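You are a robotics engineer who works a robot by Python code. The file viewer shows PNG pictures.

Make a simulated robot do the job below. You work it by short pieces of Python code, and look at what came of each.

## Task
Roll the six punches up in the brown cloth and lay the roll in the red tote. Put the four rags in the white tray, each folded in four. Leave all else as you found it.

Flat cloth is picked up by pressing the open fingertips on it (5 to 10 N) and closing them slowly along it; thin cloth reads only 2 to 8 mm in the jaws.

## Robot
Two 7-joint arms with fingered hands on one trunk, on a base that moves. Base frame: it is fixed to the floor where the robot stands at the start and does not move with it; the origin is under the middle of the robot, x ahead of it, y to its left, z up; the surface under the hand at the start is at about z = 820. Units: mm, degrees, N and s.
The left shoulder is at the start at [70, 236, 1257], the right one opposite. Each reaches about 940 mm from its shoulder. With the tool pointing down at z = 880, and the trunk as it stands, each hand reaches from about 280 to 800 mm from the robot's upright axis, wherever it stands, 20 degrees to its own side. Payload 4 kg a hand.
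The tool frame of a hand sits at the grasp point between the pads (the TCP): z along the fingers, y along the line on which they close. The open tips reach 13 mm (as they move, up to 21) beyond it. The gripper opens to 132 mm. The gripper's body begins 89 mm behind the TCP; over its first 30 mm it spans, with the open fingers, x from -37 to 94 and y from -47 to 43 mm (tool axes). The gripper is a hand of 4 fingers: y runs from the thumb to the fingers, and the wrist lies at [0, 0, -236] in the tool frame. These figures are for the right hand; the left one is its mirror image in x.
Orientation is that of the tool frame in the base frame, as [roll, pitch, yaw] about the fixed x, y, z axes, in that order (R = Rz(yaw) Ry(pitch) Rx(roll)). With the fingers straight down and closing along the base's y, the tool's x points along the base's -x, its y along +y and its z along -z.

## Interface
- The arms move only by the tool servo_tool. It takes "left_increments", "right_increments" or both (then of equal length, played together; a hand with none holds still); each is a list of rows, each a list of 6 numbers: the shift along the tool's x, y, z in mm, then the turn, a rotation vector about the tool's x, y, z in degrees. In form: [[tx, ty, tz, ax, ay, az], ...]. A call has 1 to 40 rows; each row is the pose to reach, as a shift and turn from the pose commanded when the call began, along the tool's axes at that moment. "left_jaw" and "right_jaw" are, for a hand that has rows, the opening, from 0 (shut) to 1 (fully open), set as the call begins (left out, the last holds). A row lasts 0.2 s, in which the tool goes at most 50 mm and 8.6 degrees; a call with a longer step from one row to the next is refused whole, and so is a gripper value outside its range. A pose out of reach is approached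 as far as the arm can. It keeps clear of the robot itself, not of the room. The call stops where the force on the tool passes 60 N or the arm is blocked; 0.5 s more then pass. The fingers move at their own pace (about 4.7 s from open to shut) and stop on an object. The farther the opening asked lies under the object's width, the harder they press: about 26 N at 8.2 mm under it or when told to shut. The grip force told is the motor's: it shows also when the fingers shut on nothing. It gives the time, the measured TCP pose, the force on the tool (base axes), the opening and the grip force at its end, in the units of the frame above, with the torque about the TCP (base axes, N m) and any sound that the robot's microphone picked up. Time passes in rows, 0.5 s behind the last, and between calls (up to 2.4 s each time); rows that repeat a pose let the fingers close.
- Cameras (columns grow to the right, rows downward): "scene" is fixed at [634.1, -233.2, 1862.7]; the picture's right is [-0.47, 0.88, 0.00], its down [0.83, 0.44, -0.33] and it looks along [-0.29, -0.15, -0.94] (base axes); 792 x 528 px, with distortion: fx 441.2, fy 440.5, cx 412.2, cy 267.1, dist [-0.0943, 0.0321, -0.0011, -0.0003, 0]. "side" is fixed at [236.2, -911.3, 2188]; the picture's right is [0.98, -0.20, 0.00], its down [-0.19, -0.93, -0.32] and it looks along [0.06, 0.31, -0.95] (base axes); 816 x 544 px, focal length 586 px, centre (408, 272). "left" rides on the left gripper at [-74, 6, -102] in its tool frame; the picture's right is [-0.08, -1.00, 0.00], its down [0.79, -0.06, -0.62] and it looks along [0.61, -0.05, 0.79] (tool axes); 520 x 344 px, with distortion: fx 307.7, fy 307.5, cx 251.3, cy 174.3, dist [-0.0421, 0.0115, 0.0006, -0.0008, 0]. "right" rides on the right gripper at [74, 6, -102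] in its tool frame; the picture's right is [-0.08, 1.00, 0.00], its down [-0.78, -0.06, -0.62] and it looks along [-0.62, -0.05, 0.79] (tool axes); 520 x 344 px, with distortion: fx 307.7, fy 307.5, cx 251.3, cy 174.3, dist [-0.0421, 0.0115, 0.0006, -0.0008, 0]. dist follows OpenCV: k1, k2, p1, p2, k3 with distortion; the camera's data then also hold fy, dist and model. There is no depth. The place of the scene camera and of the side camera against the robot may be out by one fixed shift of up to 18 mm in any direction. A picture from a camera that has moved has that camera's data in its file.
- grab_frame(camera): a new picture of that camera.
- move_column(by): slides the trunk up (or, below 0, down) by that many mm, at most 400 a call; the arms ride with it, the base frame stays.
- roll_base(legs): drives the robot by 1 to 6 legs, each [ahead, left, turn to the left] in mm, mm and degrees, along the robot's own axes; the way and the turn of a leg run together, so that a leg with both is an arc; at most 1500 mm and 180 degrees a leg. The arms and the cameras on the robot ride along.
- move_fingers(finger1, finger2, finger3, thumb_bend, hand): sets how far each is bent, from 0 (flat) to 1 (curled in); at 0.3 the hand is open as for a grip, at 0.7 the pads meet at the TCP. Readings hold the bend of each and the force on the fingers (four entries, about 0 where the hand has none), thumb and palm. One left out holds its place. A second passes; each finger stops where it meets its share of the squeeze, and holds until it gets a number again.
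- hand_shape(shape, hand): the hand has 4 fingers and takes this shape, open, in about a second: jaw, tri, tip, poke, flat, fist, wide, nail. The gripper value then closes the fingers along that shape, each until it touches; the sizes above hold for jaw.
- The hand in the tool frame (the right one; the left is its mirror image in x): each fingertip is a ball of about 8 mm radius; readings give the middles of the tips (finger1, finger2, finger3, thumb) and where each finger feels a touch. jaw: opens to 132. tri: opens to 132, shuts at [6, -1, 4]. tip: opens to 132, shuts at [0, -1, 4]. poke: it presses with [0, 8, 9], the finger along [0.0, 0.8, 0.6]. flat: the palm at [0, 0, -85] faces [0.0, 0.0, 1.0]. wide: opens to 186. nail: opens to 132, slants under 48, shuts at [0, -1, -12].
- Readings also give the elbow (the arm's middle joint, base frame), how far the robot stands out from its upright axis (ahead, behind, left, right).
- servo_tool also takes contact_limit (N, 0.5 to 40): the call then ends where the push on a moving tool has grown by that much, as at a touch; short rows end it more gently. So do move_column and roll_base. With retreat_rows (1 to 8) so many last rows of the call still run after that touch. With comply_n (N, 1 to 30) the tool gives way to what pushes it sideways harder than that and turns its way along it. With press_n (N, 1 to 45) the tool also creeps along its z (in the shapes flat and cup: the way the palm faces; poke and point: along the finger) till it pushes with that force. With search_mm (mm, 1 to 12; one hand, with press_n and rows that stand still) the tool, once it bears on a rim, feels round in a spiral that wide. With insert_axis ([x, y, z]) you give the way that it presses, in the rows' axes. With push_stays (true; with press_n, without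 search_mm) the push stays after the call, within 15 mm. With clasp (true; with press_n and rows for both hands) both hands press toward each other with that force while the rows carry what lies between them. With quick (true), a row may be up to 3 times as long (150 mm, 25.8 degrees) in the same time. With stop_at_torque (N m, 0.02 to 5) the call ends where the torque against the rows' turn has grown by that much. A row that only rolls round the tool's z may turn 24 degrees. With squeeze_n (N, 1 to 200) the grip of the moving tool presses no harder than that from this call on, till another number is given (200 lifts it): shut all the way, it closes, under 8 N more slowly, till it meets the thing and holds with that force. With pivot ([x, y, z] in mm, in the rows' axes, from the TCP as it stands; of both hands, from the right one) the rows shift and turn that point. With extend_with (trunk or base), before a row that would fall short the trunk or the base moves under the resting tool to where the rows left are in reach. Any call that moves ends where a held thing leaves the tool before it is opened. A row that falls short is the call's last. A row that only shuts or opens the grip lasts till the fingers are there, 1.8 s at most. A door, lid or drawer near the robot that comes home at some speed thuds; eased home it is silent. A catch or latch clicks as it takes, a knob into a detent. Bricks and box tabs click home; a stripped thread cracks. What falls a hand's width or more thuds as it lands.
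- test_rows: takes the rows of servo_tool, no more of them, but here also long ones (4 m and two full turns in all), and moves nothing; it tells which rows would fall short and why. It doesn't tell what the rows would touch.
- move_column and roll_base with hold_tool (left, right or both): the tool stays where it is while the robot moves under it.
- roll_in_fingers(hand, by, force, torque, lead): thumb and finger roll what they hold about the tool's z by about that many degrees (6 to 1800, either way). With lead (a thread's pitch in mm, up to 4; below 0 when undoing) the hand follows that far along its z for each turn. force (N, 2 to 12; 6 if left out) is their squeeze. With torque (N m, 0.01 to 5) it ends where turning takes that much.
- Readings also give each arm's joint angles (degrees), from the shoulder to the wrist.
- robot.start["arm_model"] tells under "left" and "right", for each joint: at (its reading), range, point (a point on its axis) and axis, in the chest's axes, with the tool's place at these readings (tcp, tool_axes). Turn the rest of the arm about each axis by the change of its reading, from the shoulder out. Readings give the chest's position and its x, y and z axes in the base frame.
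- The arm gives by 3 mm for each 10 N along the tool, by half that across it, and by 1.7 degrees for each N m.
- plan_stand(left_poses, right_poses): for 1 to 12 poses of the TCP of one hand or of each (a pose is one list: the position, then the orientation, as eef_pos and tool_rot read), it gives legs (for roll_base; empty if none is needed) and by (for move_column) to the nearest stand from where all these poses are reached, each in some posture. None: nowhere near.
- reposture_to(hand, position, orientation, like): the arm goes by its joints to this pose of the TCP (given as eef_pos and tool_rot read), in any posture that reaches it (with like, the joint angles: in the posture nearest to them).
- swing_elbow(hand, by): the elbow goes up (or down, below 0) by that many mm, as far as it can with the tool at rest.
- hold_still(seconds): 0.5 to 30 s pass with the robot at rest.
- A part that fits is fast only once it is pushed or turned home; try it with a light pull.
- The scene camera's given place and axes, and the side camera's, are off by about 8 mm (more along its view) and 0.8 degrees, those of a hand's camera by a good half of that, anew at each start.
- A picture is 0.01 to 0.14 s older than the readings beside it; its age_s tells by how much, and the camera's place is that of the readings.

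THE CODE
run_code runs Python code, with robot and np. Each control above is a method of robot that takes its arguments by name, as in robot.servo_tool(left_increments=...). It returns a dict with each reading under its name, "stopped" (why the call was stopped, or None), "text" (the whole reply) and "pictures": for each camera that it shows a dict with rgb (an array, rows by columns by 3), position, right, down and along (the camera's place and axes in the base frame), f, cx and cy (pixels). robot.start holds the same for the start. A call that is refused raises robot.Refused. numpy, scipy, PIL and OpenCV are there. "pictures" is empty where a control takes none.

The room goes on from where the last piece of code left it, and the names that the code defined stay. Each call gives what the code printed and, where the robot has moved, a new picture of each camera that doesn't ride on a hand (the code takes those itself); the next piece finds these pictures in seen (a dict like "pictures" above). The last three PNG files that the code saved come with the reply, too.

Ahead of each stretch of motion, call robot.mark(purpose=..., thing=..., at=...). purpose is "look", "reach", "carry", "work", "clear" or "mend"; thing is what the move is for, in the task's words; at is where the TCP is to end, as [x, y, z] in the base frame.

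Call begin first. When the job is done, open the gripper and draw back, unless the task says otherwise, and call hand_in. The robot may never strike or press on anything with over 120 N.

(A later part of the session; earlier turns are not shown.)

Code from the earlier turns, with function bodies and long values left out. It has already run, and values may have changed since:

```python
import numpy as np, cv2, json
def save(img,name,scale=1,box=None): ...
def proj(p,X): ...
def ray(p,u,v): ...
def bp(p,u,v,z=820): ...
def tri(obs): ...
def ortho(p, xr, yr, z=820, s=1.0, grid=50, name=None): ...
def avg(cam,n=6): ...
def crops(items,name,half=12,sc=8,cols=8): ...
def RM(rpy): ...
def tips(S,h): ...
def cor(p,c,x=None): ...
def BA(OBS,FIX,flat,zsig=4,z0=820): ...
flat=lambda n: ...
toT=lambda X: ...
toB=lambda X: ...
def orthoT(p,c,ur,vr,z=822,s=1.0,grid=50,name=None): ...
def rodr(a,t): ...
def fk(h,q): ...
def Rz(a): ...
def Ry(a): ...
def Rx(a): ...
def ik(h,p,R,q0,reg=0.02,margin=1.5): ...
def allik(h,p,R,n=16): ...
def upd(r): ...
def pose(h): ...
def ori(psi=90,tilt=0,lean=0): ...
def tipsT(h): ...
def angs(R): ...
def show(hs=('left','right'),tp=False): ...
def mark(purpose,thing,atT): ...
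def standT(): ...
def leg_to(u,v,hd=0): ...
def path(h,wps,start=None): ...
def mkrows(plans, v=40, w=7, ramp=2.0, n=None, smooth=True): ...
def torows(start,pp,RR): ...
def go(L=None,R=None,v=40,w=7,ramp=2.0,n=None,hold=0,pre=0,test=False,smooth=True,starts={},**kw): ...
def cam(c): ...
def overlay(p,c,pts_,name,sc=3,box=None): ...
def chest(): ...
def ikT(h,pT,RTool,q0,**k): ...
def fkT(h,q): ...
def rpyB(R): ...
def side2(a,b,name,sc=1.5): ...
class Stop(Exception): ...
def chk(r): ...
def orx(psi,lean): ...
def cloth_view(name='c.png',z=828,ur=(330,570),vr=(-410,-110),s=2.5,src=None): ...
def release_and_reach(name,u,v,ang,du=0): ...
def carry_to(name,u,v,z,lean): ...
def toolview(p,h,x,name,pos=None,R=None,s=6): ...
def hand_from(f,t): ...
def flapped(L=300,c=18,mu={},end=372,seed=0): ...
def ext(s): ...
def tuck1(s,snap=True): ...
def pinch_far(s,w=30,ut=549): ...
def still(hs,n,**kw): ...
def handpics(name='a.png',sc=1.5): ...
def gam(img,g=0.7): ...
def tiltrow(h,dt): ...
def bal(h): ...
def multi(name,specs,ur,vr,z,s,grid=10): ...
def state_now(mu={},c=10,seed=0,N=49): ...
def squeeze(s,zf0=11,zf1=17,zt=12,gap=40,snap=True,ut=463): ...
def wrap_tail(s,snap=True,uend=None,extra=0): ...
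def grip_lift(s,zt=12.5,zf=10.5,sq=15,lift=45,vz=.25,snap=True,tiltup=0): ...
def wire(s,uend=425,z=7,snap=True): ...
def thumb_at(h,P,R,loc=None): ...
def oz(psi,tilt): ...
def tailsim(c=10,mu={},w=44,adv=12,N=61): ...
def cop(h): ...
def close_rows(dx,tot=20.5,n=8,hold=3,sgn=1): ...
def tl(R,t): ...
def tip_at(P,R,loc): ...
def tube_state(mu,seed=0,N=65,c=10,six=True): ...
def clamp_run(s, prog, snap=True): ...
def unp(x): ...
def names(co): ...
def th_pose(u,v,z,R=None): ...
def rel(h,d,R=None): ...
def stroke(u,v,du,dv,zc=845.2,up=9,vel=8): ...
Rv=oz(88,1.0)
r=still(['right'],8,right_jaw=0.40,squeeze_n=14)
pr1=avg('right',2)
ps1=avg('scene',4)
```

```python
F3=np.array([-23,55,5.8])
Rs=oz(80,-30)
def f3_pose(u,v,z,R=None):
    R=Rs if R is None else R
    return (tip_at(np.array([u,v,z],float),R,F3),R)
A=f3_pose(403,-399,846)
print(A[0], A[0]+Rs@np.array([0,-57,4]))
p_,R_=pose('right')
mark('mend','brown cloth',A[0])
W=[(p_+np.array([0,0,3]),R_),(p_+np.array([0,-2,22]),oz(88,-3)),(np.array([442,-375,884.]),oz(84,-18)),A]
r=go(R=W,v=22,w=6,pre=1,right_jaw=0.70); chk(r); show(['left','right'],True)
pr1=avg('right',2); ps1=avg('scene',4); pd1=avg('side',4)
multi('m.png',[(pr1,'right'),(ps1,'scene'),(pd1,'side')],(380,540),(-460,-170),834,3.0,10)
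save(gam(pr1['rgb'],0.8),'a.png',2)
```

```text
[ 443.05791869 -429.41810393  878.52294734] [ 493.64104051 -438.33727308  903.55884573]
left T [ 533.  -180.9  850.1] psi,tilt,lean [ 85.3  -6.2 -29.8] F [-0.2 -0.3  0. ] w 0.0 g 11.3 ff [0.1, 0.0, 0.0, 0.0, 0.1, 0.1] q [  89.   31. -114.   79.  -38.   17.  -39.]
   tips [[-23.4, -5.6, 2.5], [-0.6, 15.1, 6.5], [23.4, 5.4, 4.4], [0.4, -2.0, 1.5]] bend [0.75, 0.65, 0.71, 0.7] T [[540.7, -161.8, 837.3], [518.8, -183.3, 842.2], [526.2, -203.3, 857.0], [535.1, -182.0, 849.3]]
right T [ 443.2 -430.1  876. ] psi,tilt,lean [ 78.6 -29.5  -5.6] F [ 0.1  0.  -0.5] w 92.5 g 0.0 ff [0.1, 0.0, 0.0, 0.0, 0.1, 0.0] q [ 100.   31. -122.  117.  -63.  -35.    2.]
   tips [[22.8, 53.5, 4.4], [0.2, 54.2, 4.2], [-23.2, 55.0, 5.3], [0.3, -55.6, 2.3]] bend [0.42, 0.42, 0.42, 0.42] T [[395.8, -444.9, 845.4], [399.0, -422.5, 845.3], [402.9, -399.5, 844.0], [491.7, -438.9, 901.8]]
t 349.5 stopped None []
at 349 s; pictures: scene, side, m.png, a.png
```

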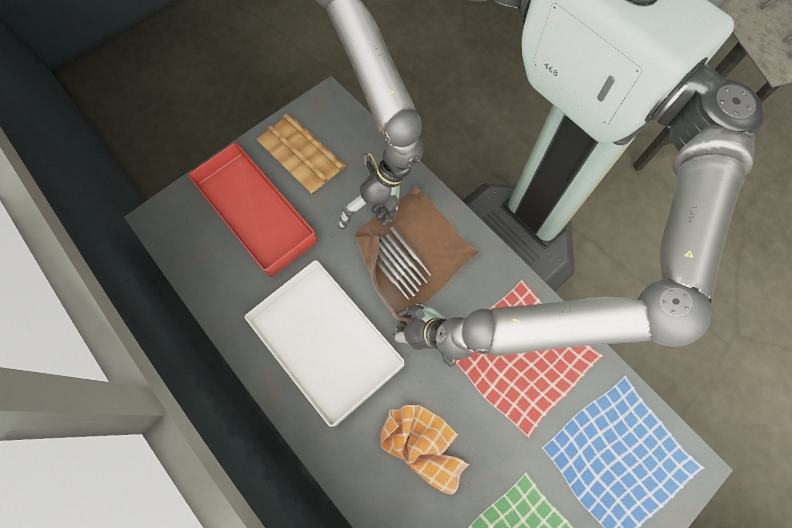

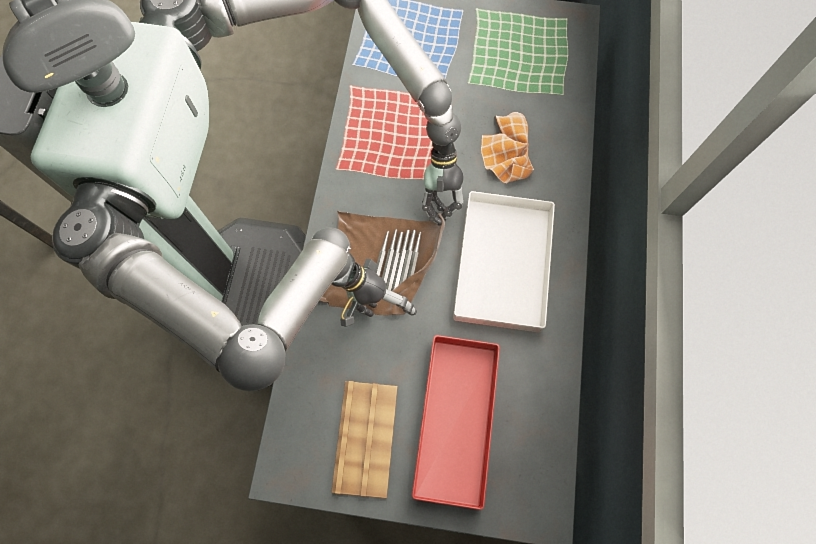

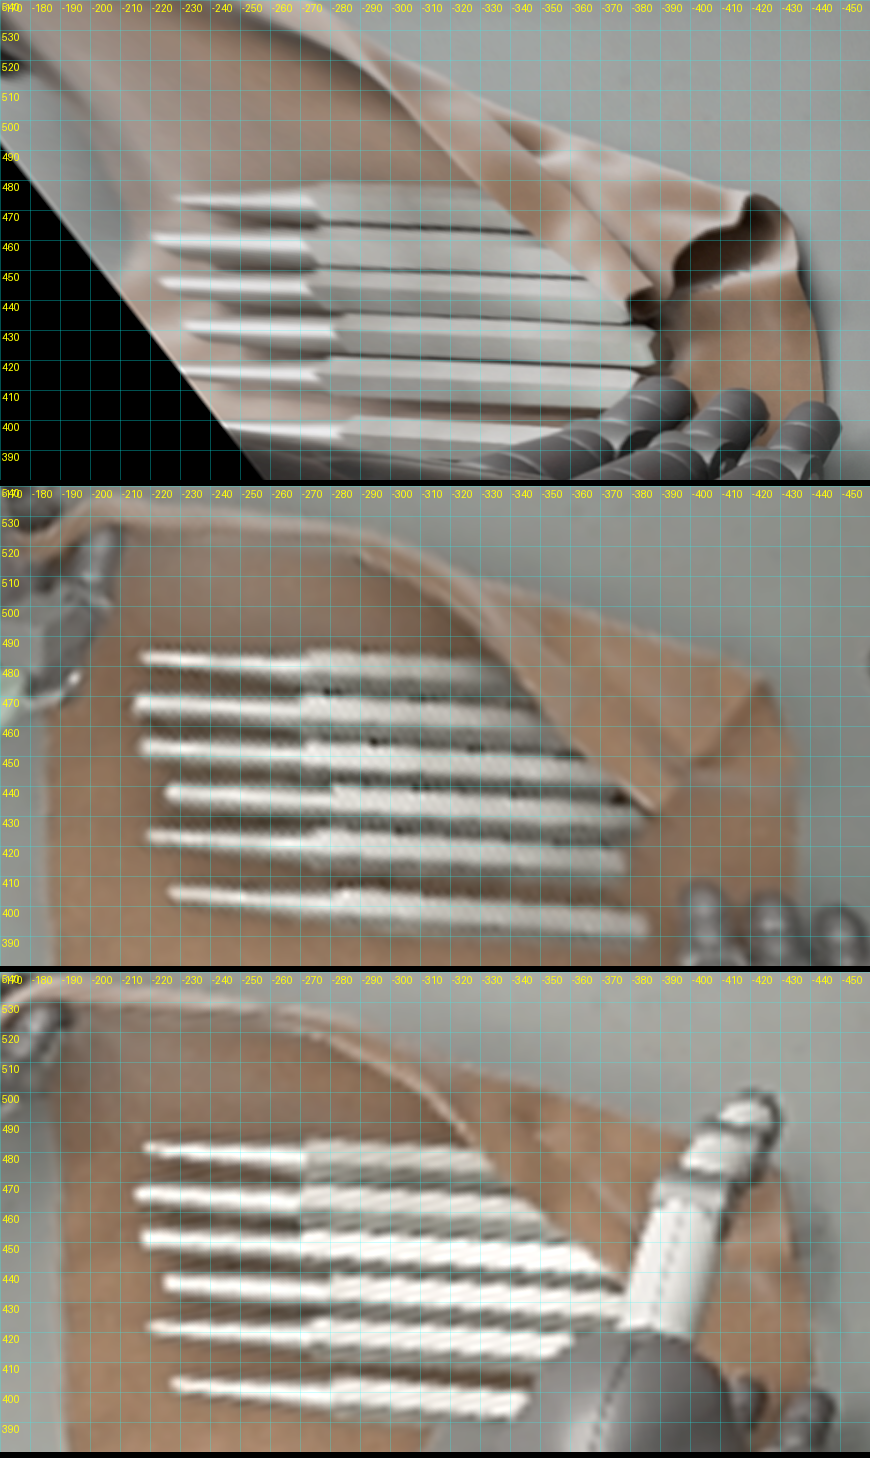

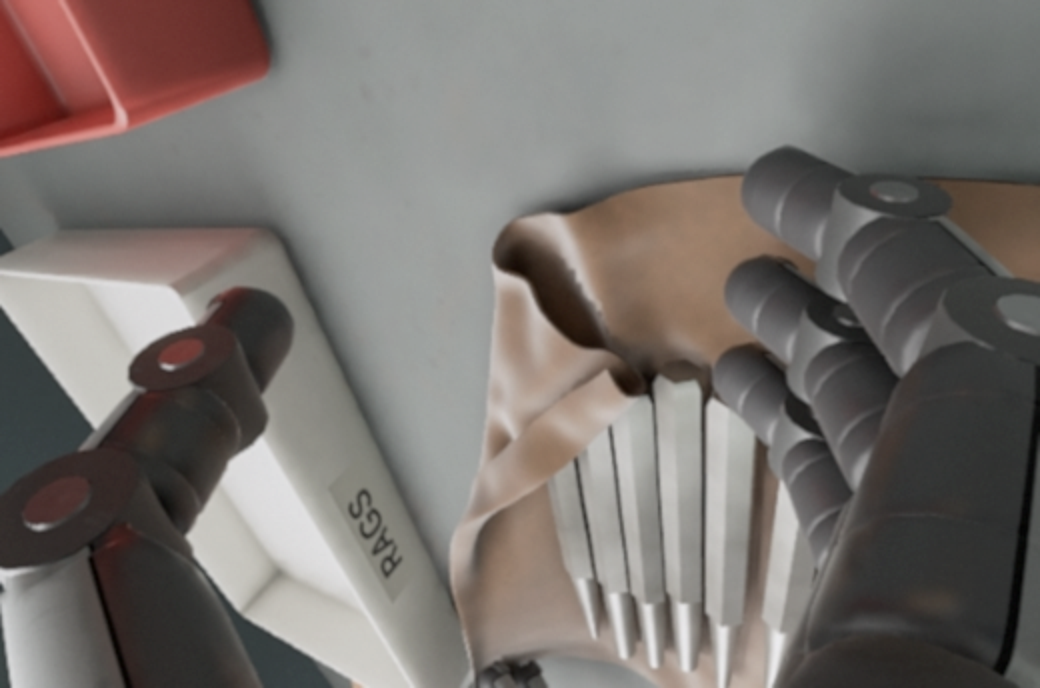

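```python
mark('mend','brown cloth',f3_pose(538,-406,836,oz(88,-30))[0])
W=[f3_pose(424,-403,834.5),f3_pose(462,-404,834),f3_pose(495,-405,839,oz(84,-30)),f3_pose(538,-406,836,oz(88,-30))]
r=go(R=W,v=14,contact_limit=4); print(r['stopped']); show(['left','right'],True)
pr1=avg('right',2); ps1=avg('scene',4); pd1=avg('side',4)
multi('m.png',[(pr1,'right'),(ps1,'scene'),(pd1,'side')],(380,570),(-460,-170),834,2.6,10)
save(gam(pr1['rgb'],0.8),'a.png',2)
```

```text
None
left T [ 532.9 -181.   850.2] psi,tilt,lean [ 85.3  -6.1 -29.8] F [-0.2 -0.5  0. ] w 0.0 g 10.7 ff [0.1, 0.0, 0.1, 0.0, 0.1, 0.0] q [  88.   31. -114.   79.  -38.   17.  -39.]
   tips [[-23.4, -5.6, 2.5], [-0.6, 15.1, 6.5], [23.4, 5.4, 4.4], [0.4, -2.0, 1.5]] bend [0.75, 0.65, 0.71, 0.7] T [[540.6, -162.0, 837.4], [518.7, -183.4, 842.3], [526.1, -203.4, 857.1], [535.0, -182.1, 849.4]]
right T [ 582.9 -430.6  869. ] psi,tilt,lean [ 87.7 -30.1  -1.2] F [ 0.   0.  -0.6] w 92.5 g 0.0 ff [0.0, 0.0, 0.0, 0.0, 0.0, 0.0] q [  97.   28. -122.   90.  -47.  -21.  -28.]
   tips [[22.8, 53.5, 4.4], [0.2, 54.2, 4.2], [-23.2, 55.0, 5.3], [0.3, -55.6, 2.3]] bend [0.42, 0.42, 0.42, 0.42] T [[538.1, -451.8, 838.4], [538.2, -429.2, 838.2], [538.8, -405.8, 836.8], [632.1, -432.6, 894.9]]
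t 356.3 stopped None []
at 356 s; pictures: scene, side, m.png, a.png
```

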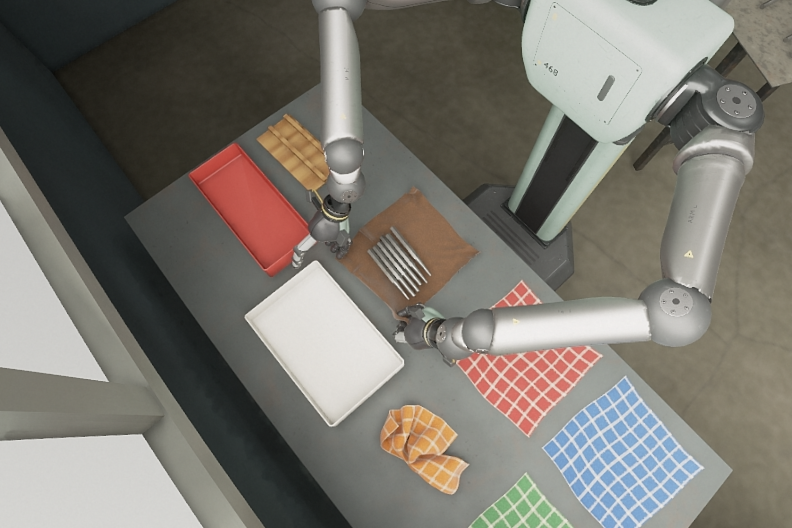

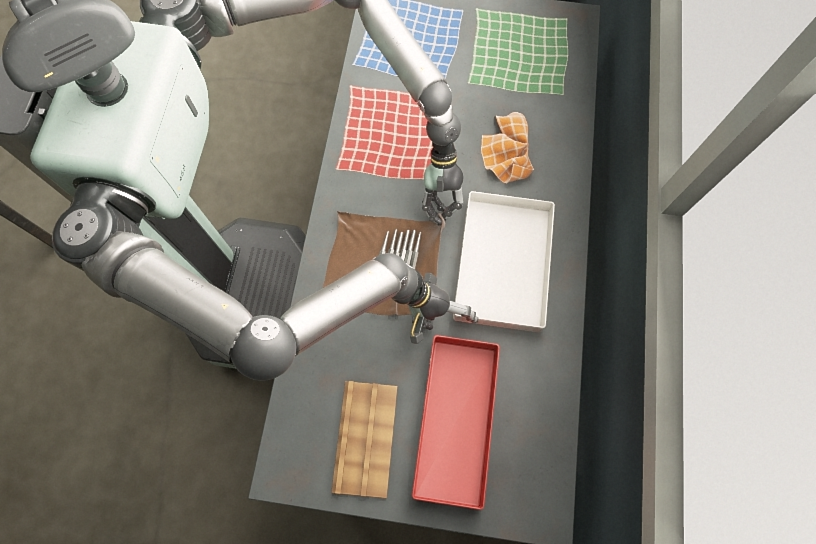

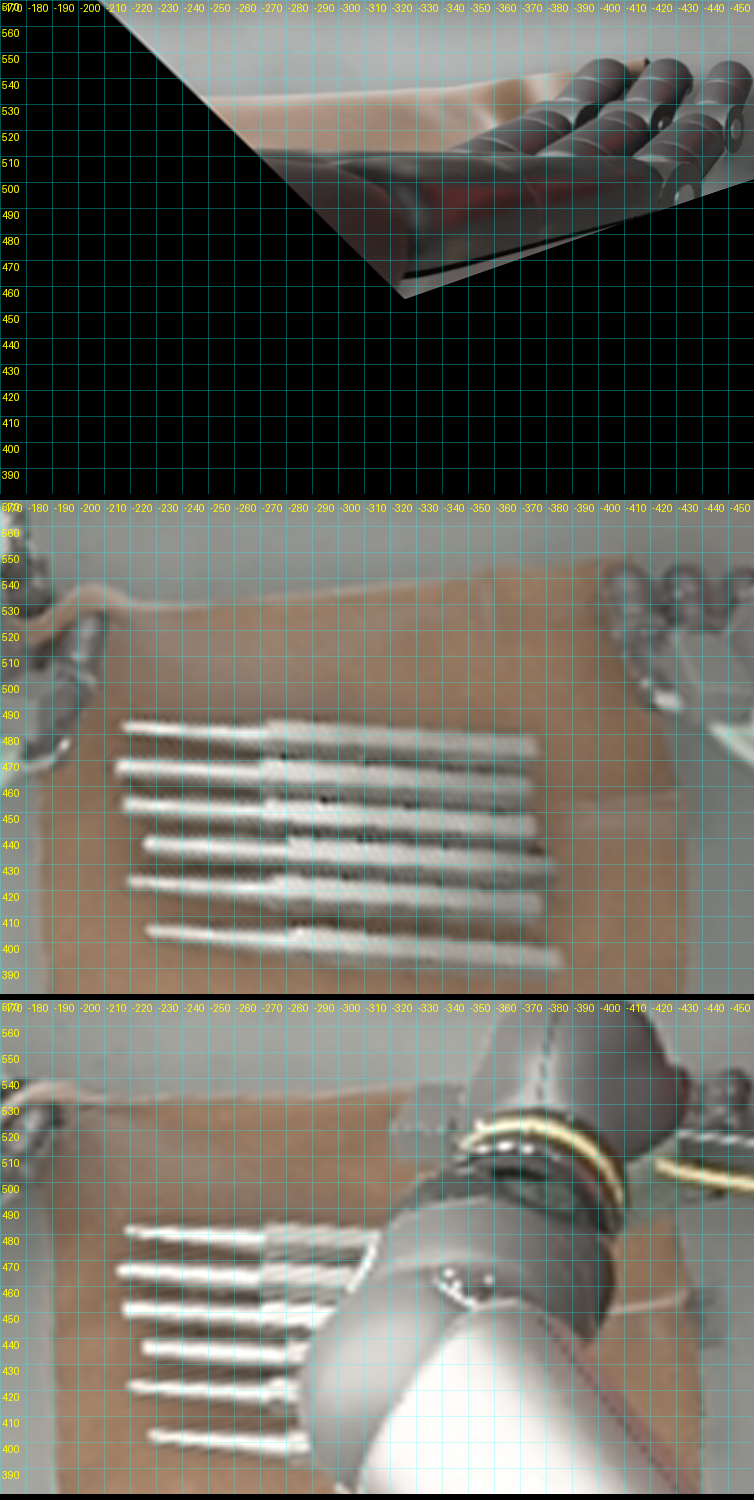

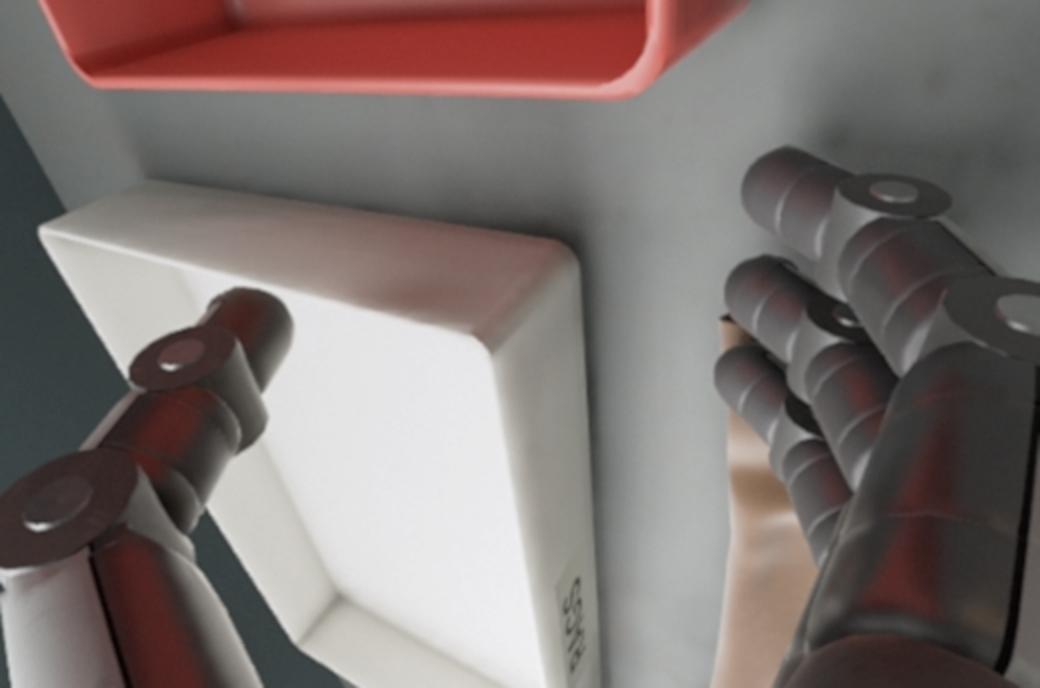

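```python
Rv=oz(88,1.0)
FM=np.array([0,25.5,5.0])
A=(tip_at(np.array([451,-316,853.]),Rv,FM),Rv)
p_,R_=pose('right')
mark('reach','punches',A[0])
W=[(p_+np.array([-4,4,16]),oz(88,-26)),(np.array([520,-365,878.]),oz(88,-10)),A]
r=go(R=W,n=11,right_jaw=0.26,squeeze_n=8); chk(r); show(['right'],True)
pr1=avg('right',2); ps1=avg('scene',4)
multi('m.png',[(pr1,'right'),(ps1,'scene')],(380,550),(-440,-170),836,3.5,10)
save(gam(pr1['rgb'],0.8),'a.png',2)
```

```text
right T [ 476.1 -315.9  858. ] psi,tilt,lean [88.   1.2 -0.2] F [ 0.2 -0.   0.1] w 35.0 g 0.1 ff [0.1, 0.1, 0.1, 0.0, 0.0, 0.0] q [  95.   10. -116.   75.  -68.   12.  -22.]
   tips [[22.6, 24.7, 5.2], [-0.2, 24.8, 4.9], [-22.8, 24.3, 5.2], [-0.3, -27.4, 3.5]] bend [0.6, 0.6, 0.6, 0.59] T [[450.5, -337.7, 853.4], [451.2, -314.9, 853.6], [452.5, -292.3, 853.2], [503.4, -316.6, 853.9]]
t 359.1 stopped None []
at 359 s; pictures: scene, side, m.png, a.png
```

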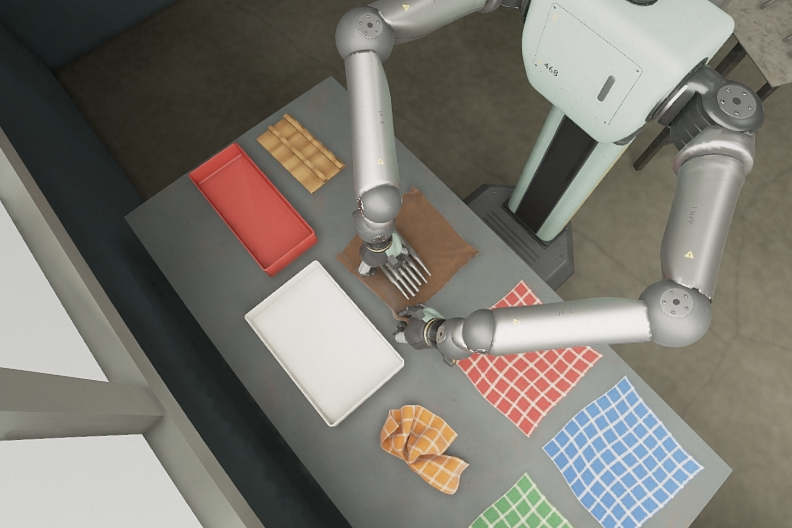

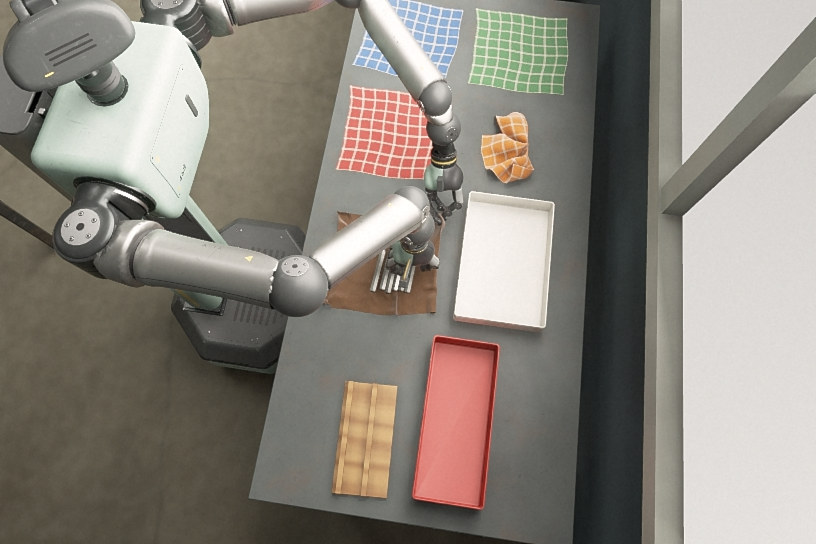

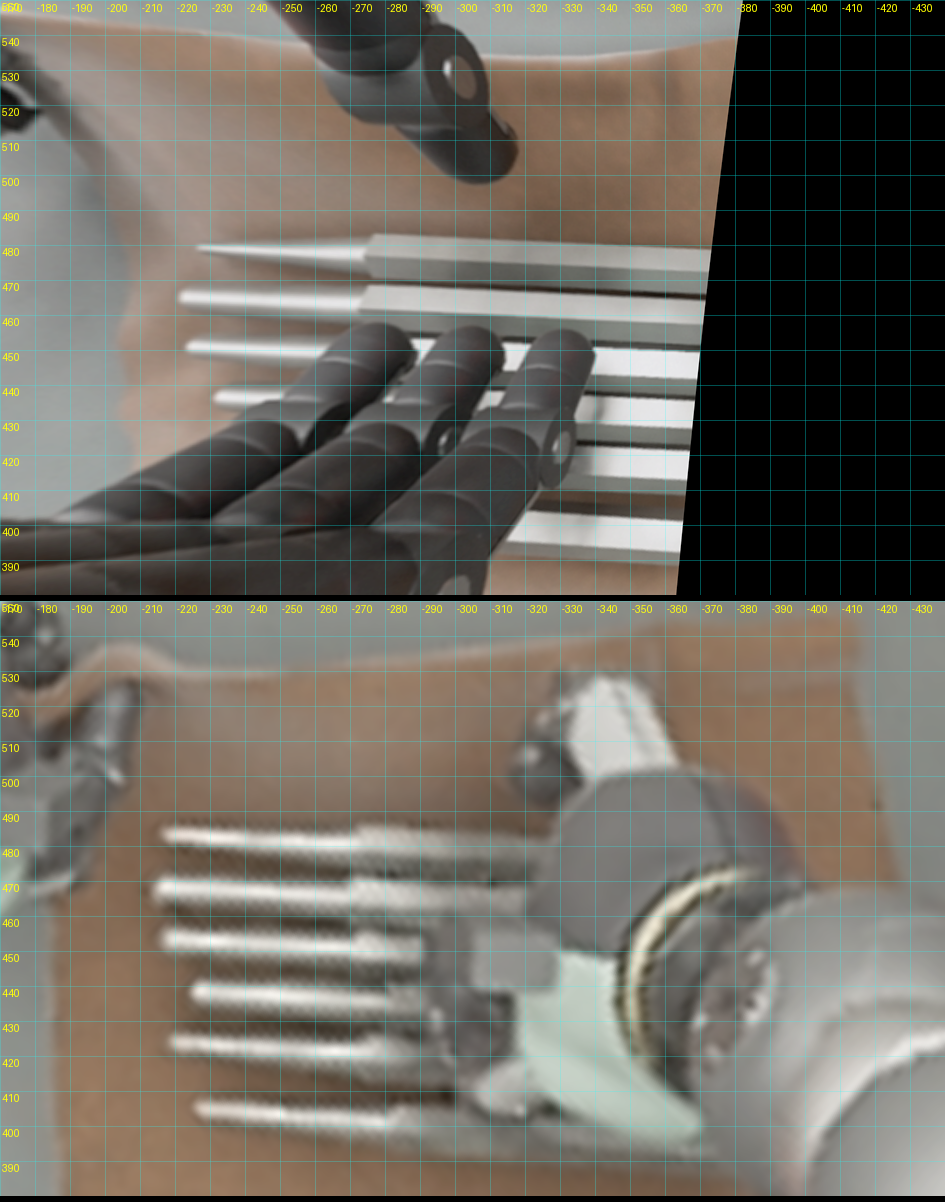

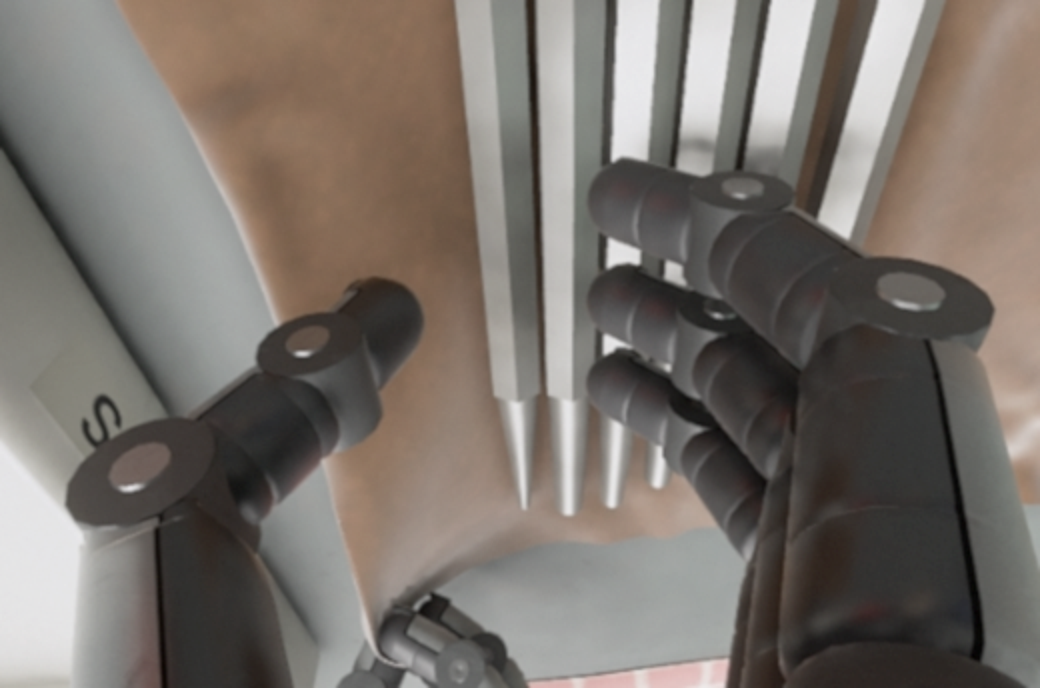

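```python
mark('work','punches',np.array([500,-314,846.]))
r=go(R=[(np.array([479.3,-313.5,849.3]),Rv)],n=3); chk(r); show(['right'],True)
r=go(R=[(np.array([499.3,-314.2,849.0]),Rv)],n=7,pre=2,press_n=4); chk(r); show(['right'],True)
pr1=avg('right',2); ps1=avg('scene',4)
multi('m.png',[(pr1,'right'),(ps1,'scene')],(380,550),(-440,-170),836,3.5,10)
save(gam(pr1['rgb'],0.8),'a.png',2)
```

```text
right T [ 480.  -313.4  849.5] psi,tilt,lean [88.   0.9  0.2] F [-0.   0.1  0.1] w 35.0 g 0.1 ff [0.0, 0.1, 0.1, 0.0, 0.0, 0.0] q [  94.    9. -116.   74.  -67.   11.  -22.]
   tips [[22.6, 24.7, 5.2], [-0.2, 24.8, 4.9], [-22.8, 24.3, 5.2], [-0.3, -27.4, 3.5]] bend [0.6, 0.6, 0.6, 0.59] T [[454.5, -335.1, 844.6], [455.2, -312.3, 845.0], [456.5, -289.8, 844.8], [507.4, -314.1, 845.6]]
t 359.9 stopped None []
right T [ 497.6 -314.   846.2] psi,tilt,lean [88.   1.2  0.2] F [-2.   0.5  5.1] w 35.0 g 0.0 ff [3.2, 1.1, 1.8, 0.0, 0.0, 0.0] q [  93.    7. -117.   67.  -66.   14.  -26.]
   tips [[23.3, 26.2, 5.7], [-0.3, 26.0, 4.4], [-22.6, 26.0, 5.7], [-0.3, -27.4, 3.5]] bend [0.59, 0.59, 0.59, 0.59] T [[470.5, -336.4, 841.0], [471.5, -312.8, 842.3], [472.3, -290.5, 841.1], [524.9, -314.7, 842.1]]
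t 362.2 stopped None []
at 362 s; pictures: scene, side, m.png, a.png
```

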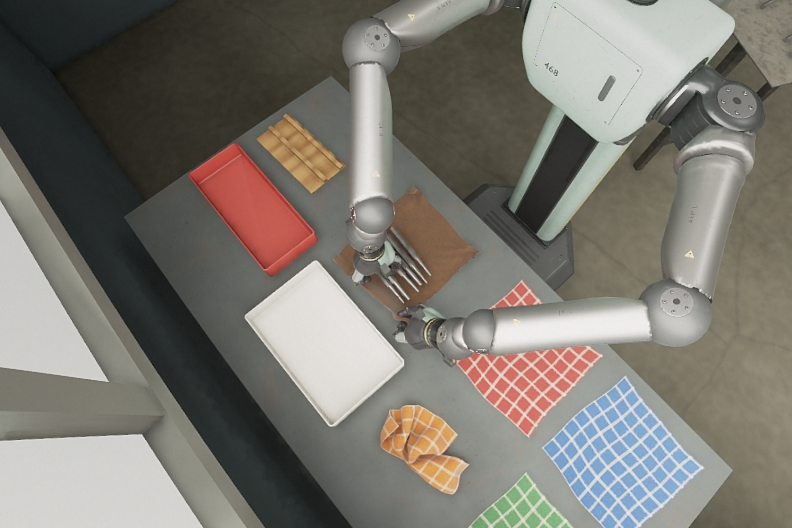

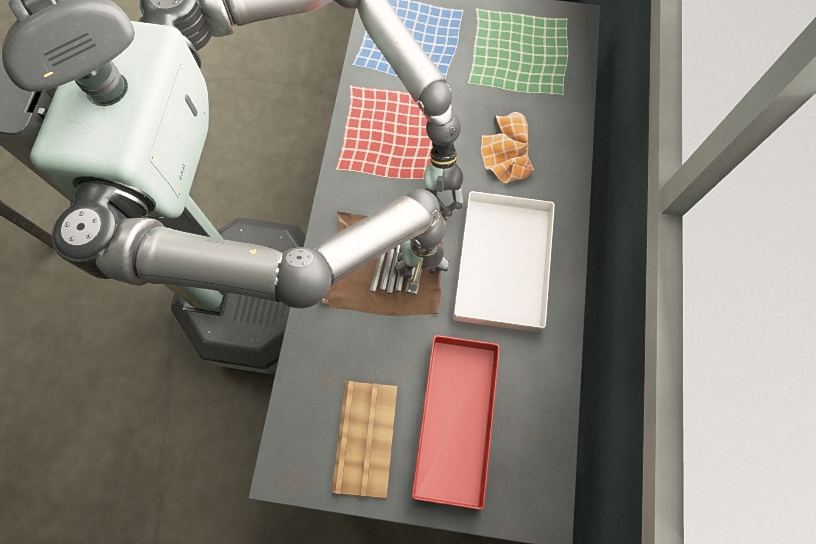

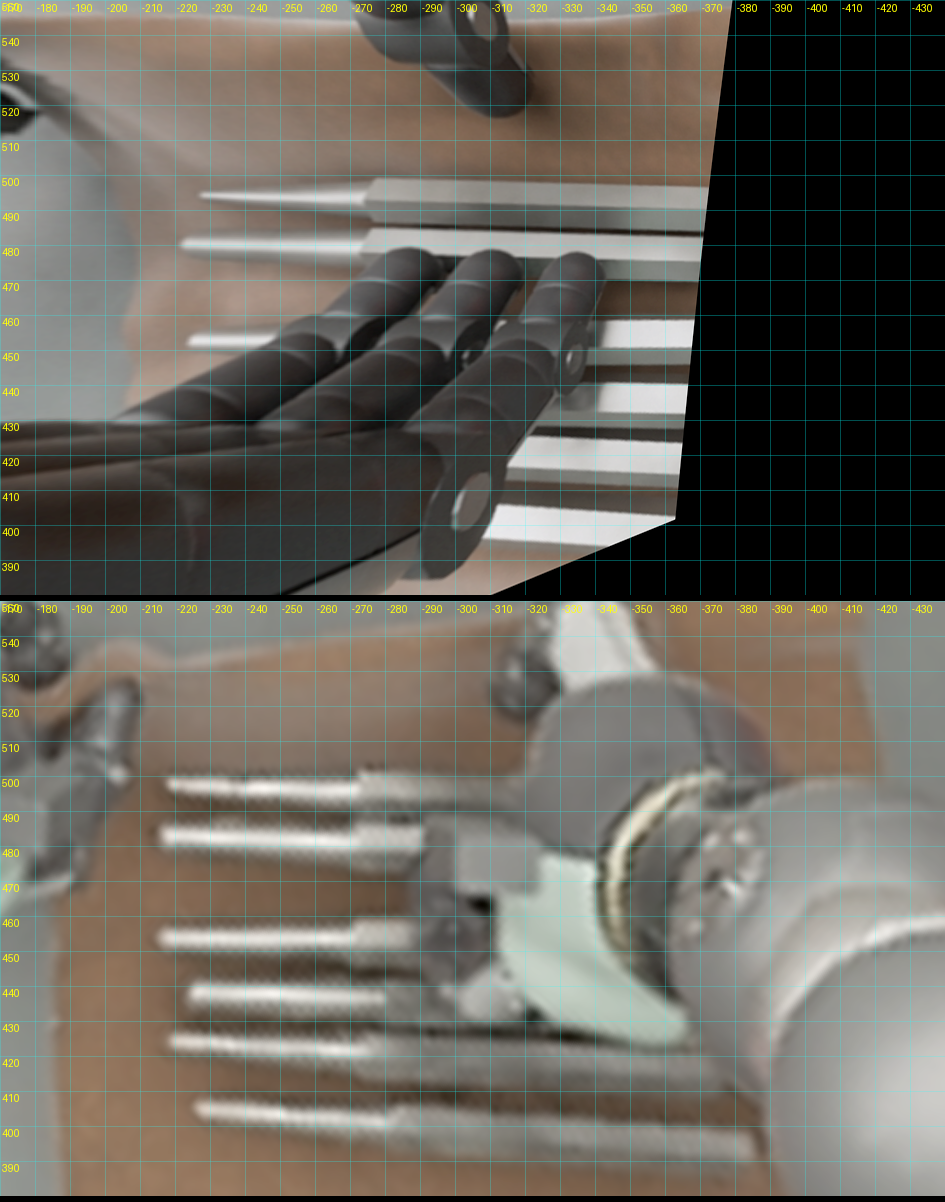

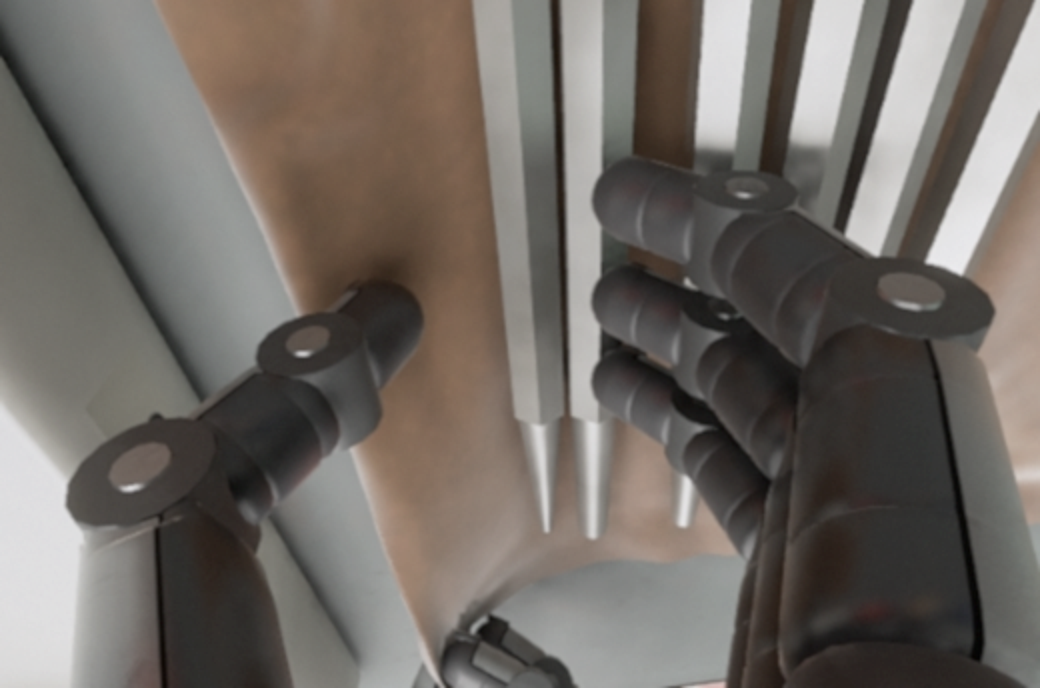

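```python
r=go(R=[(np.array([510.5,-314.5,845.3]),Rv)],n=5,press_n=3); chk(r); show(['right'],True)
pr1=avg('right',2); ps1=avg('scene',4)
multi('m.png',[(pr1,'right'),(ps1,'scene')],(380,570),(-440,-170),834,3.5,10)
save(gam(pr1['rgb'],0.8),'a.png',2)
```

```text
right T [ 510.9 -314.5  845.5] psi,tilt,lean [88.   1.1 -0.2] F [-1.   0.2  2. ] w 35.7 g 0.1 ff [0.0, 0.8, 1.5, 0.0, 0.1, 0.0] q [  93.    5. -118.   63.  -66.   15.  -28.]
   tips [[23.3, 25.0, 5.3], [0.4, 25.1, 4.9], [-23.4, 25.0, 5.4], [-0.3, -27.4, 3.5]] bend [0.6, 0.6, 0.6, 0.59] T [[485.1, -336.9, 840.8], [485.8, -314.1, 841.1], [486.7, -290.3, 840.5], [538.3, -315.2, 841.5]]
t 363.7 stopped None []
at 364 s; pictures: scene, side, m.png, a.png
```

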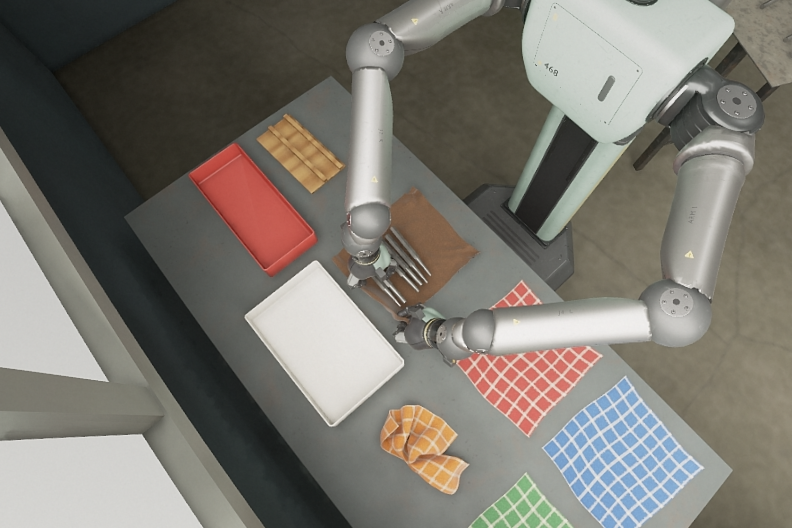

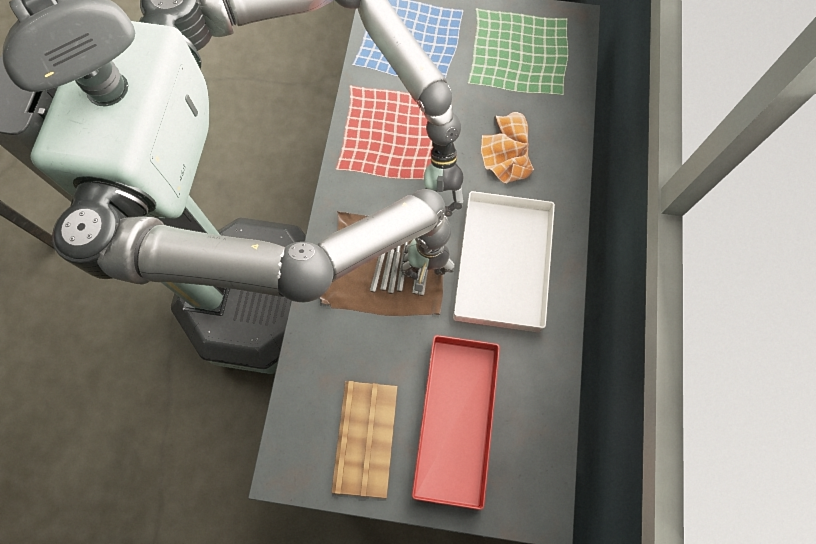

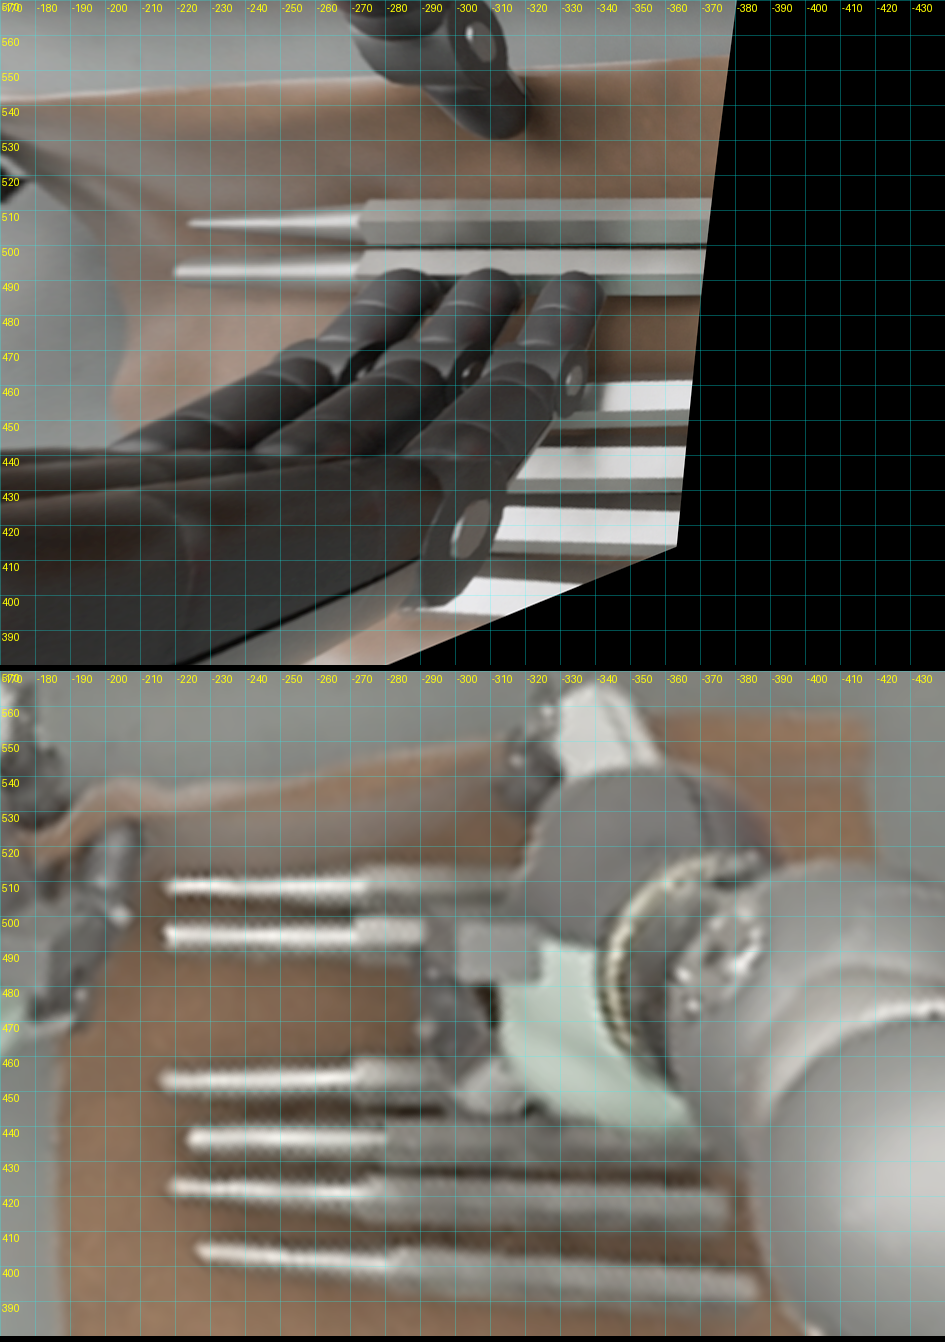

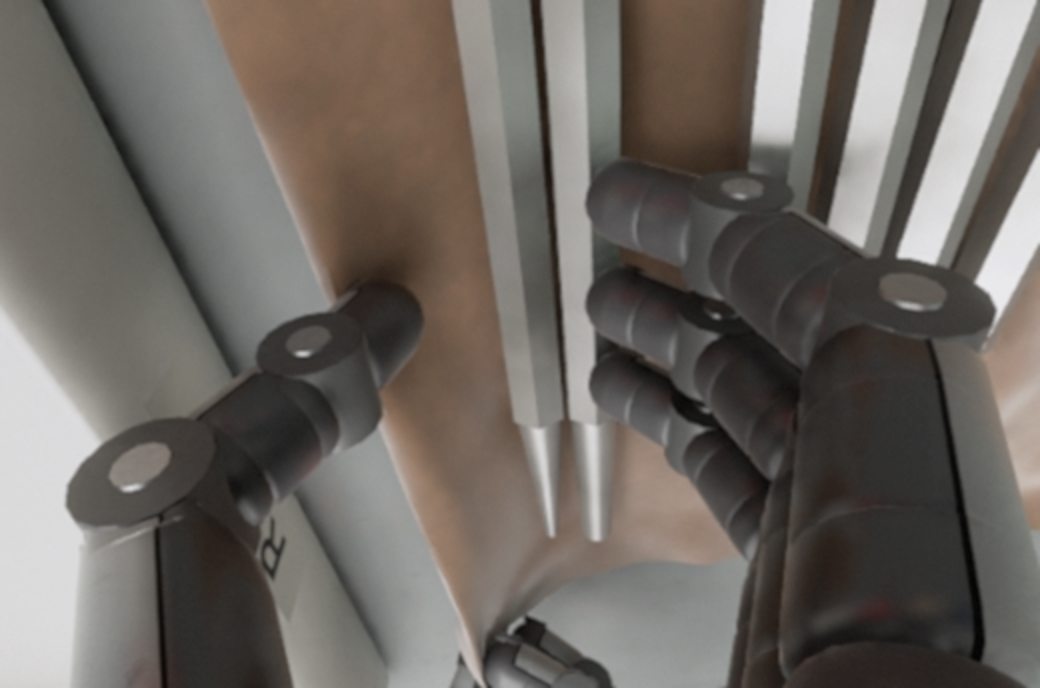

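```python
Rv=oz(90,1.0)
mark('reach','punches',np.array([500,-315,836.]))
r=go(R=[(np.array([506,-315,847.]),oz(89,1)),(np.array([501.5,-315,843.]),Rv),(np.array([501.,-315,836.3]),Rv)],n=5); chk(r); show(['right'],True)
r=go(R=[(np.array([499.7,-315,836.3]),Rv)],n=2,hold=4,right_jaw=0.1,squeeze_n=10); chk(r); show(['right'],True)
save(gam(cam('right')['rgb'],0.8),'a.png',2)
```

```text
right T [ 501.7 -314.9  835.7] psi,tilt,lean [89.9  1.   0. ] F [0.  0.  0.3] w 34.7 g 0.1 ff [0.0, 0.1, 0.1, 0.0, 0.0, 0.0] q [  92.    6. -118.   66.  -66.   14.  -28.]
   tips [[23.3, 25.0, 5.3], [0.0, 24.6, 6.0], [-23.7, 25.6, 5.9], [-0.3, -27.4, 3.5]] bend [0.59, 0.6, 0.59, 0.59] T [[476.6, -338.1, 830.8], [477.0, -314.8, 830.1], [476.1, -291.1, 830.2], [529.1, -314.6, 831.7]]
t 365.2 stopped None []
right T [ 499.9 -315.   836.3] psi,tilt,lean [89.9  0.9  0. ] F [0.8 0.2 1.6] w 21.8 g 5.0 ff [1.2, 1.8, 1.3, 0.0, 5.1, 0.0] q [  92.    6. -118.   66.  -66.   13.  -28.]
   tips [[23.5, 17.7, 5.9], [-0.1, 18.1, 4.8], [-22.4, 18.7, 5.0], [0.0, -22.1, 3.9]] bend [0.64, 0.64, 0.63, 0.63] T [[482.1, -338.4, 830.7], [481.8, -314.8, 831.8], [481.2, -292.5, 831.6], [522.0, -315.0, 832.1]]
t 366.6 stopped None []
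at 367 s; pictures: scene, side, a.png
```

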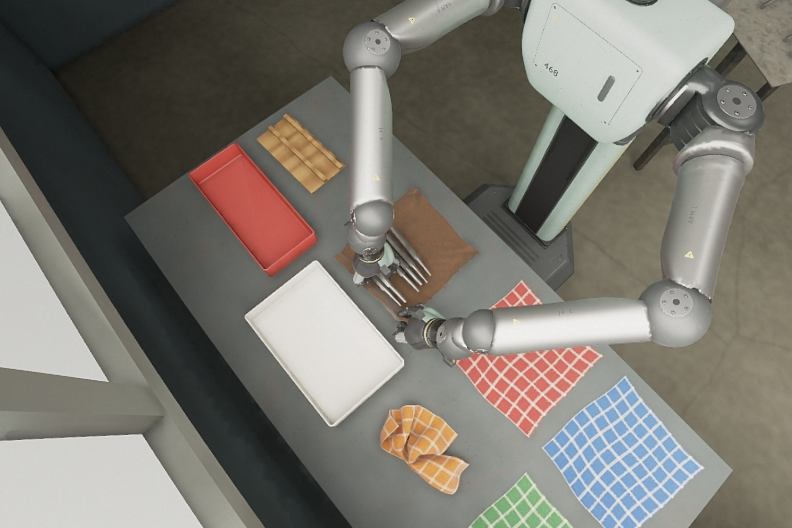

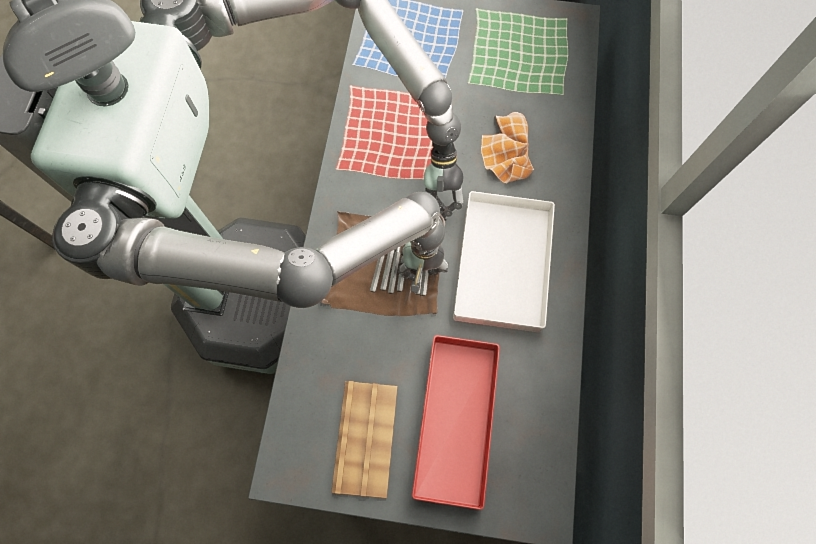

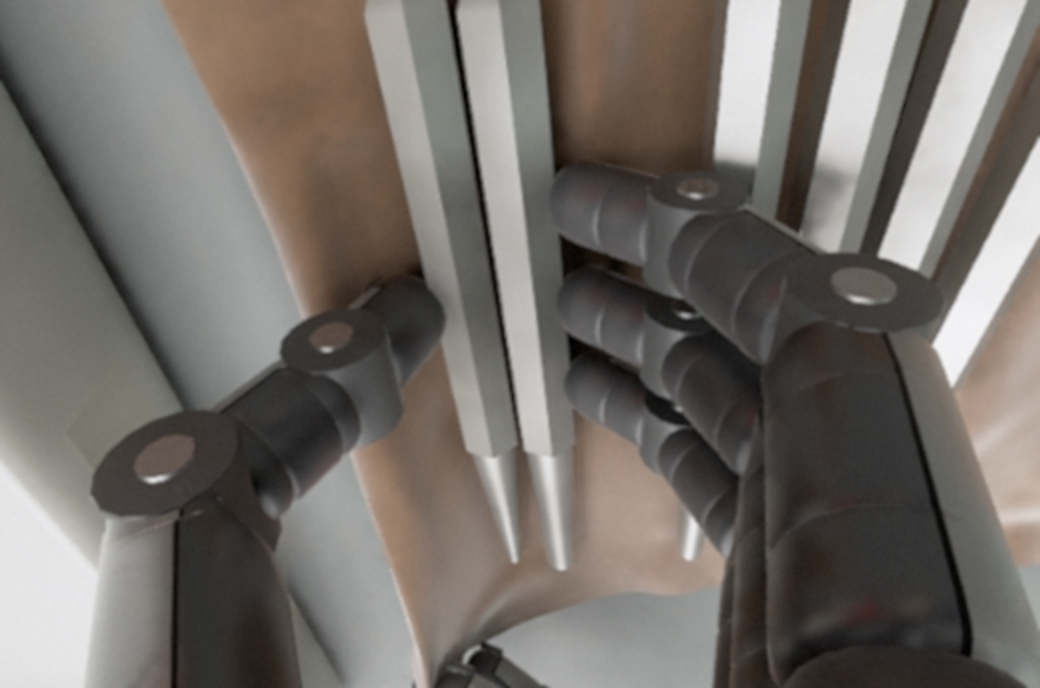

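```python
mark('carry','punches',np.array([420,-318,852.]))
r=go(R=[(np.array([499.,-315,841.]),Rv)],n=3); print(r['stopped']); show(['right'],True)
save(gam(cam('right')['rgb'],0.8),'a.png',2)
```

```text
stopped in row 3 (right hand): the held thing left the tool; the commanded pose is now the measured one
right T [ 499.3 -315.6  842.8] psi,tilt,lean [90.4  1.  -0. ] F [-0.9  0.2  3.4] w 18.4 g 5.3 ff [1.1, 1.0, 0.9, 0.0, 1.7, 0.0] q [  93.    7. -118.   67.  -66.   14.  -28.]
   tips [[23.3, 14.6, 4.2], [0.0, 14.3, 3.6], [-22.8, 17.2, 5.0], [-0.2, -15.9, 2.0]] bend [0.66, 0.66, 0.65, 0.65] T [[484.8, -339.0, 838.9], [485.0, -315.7, 839.5], [481.9, -292.9, 838.1], [515.2, -315.3, 840.5]]
t 369.4 stopped stopped in row 3 (right hand): the held thing left the tool; the commanded pose is now the measured one []
at 370 s; pictures: scene, side, a.png
```

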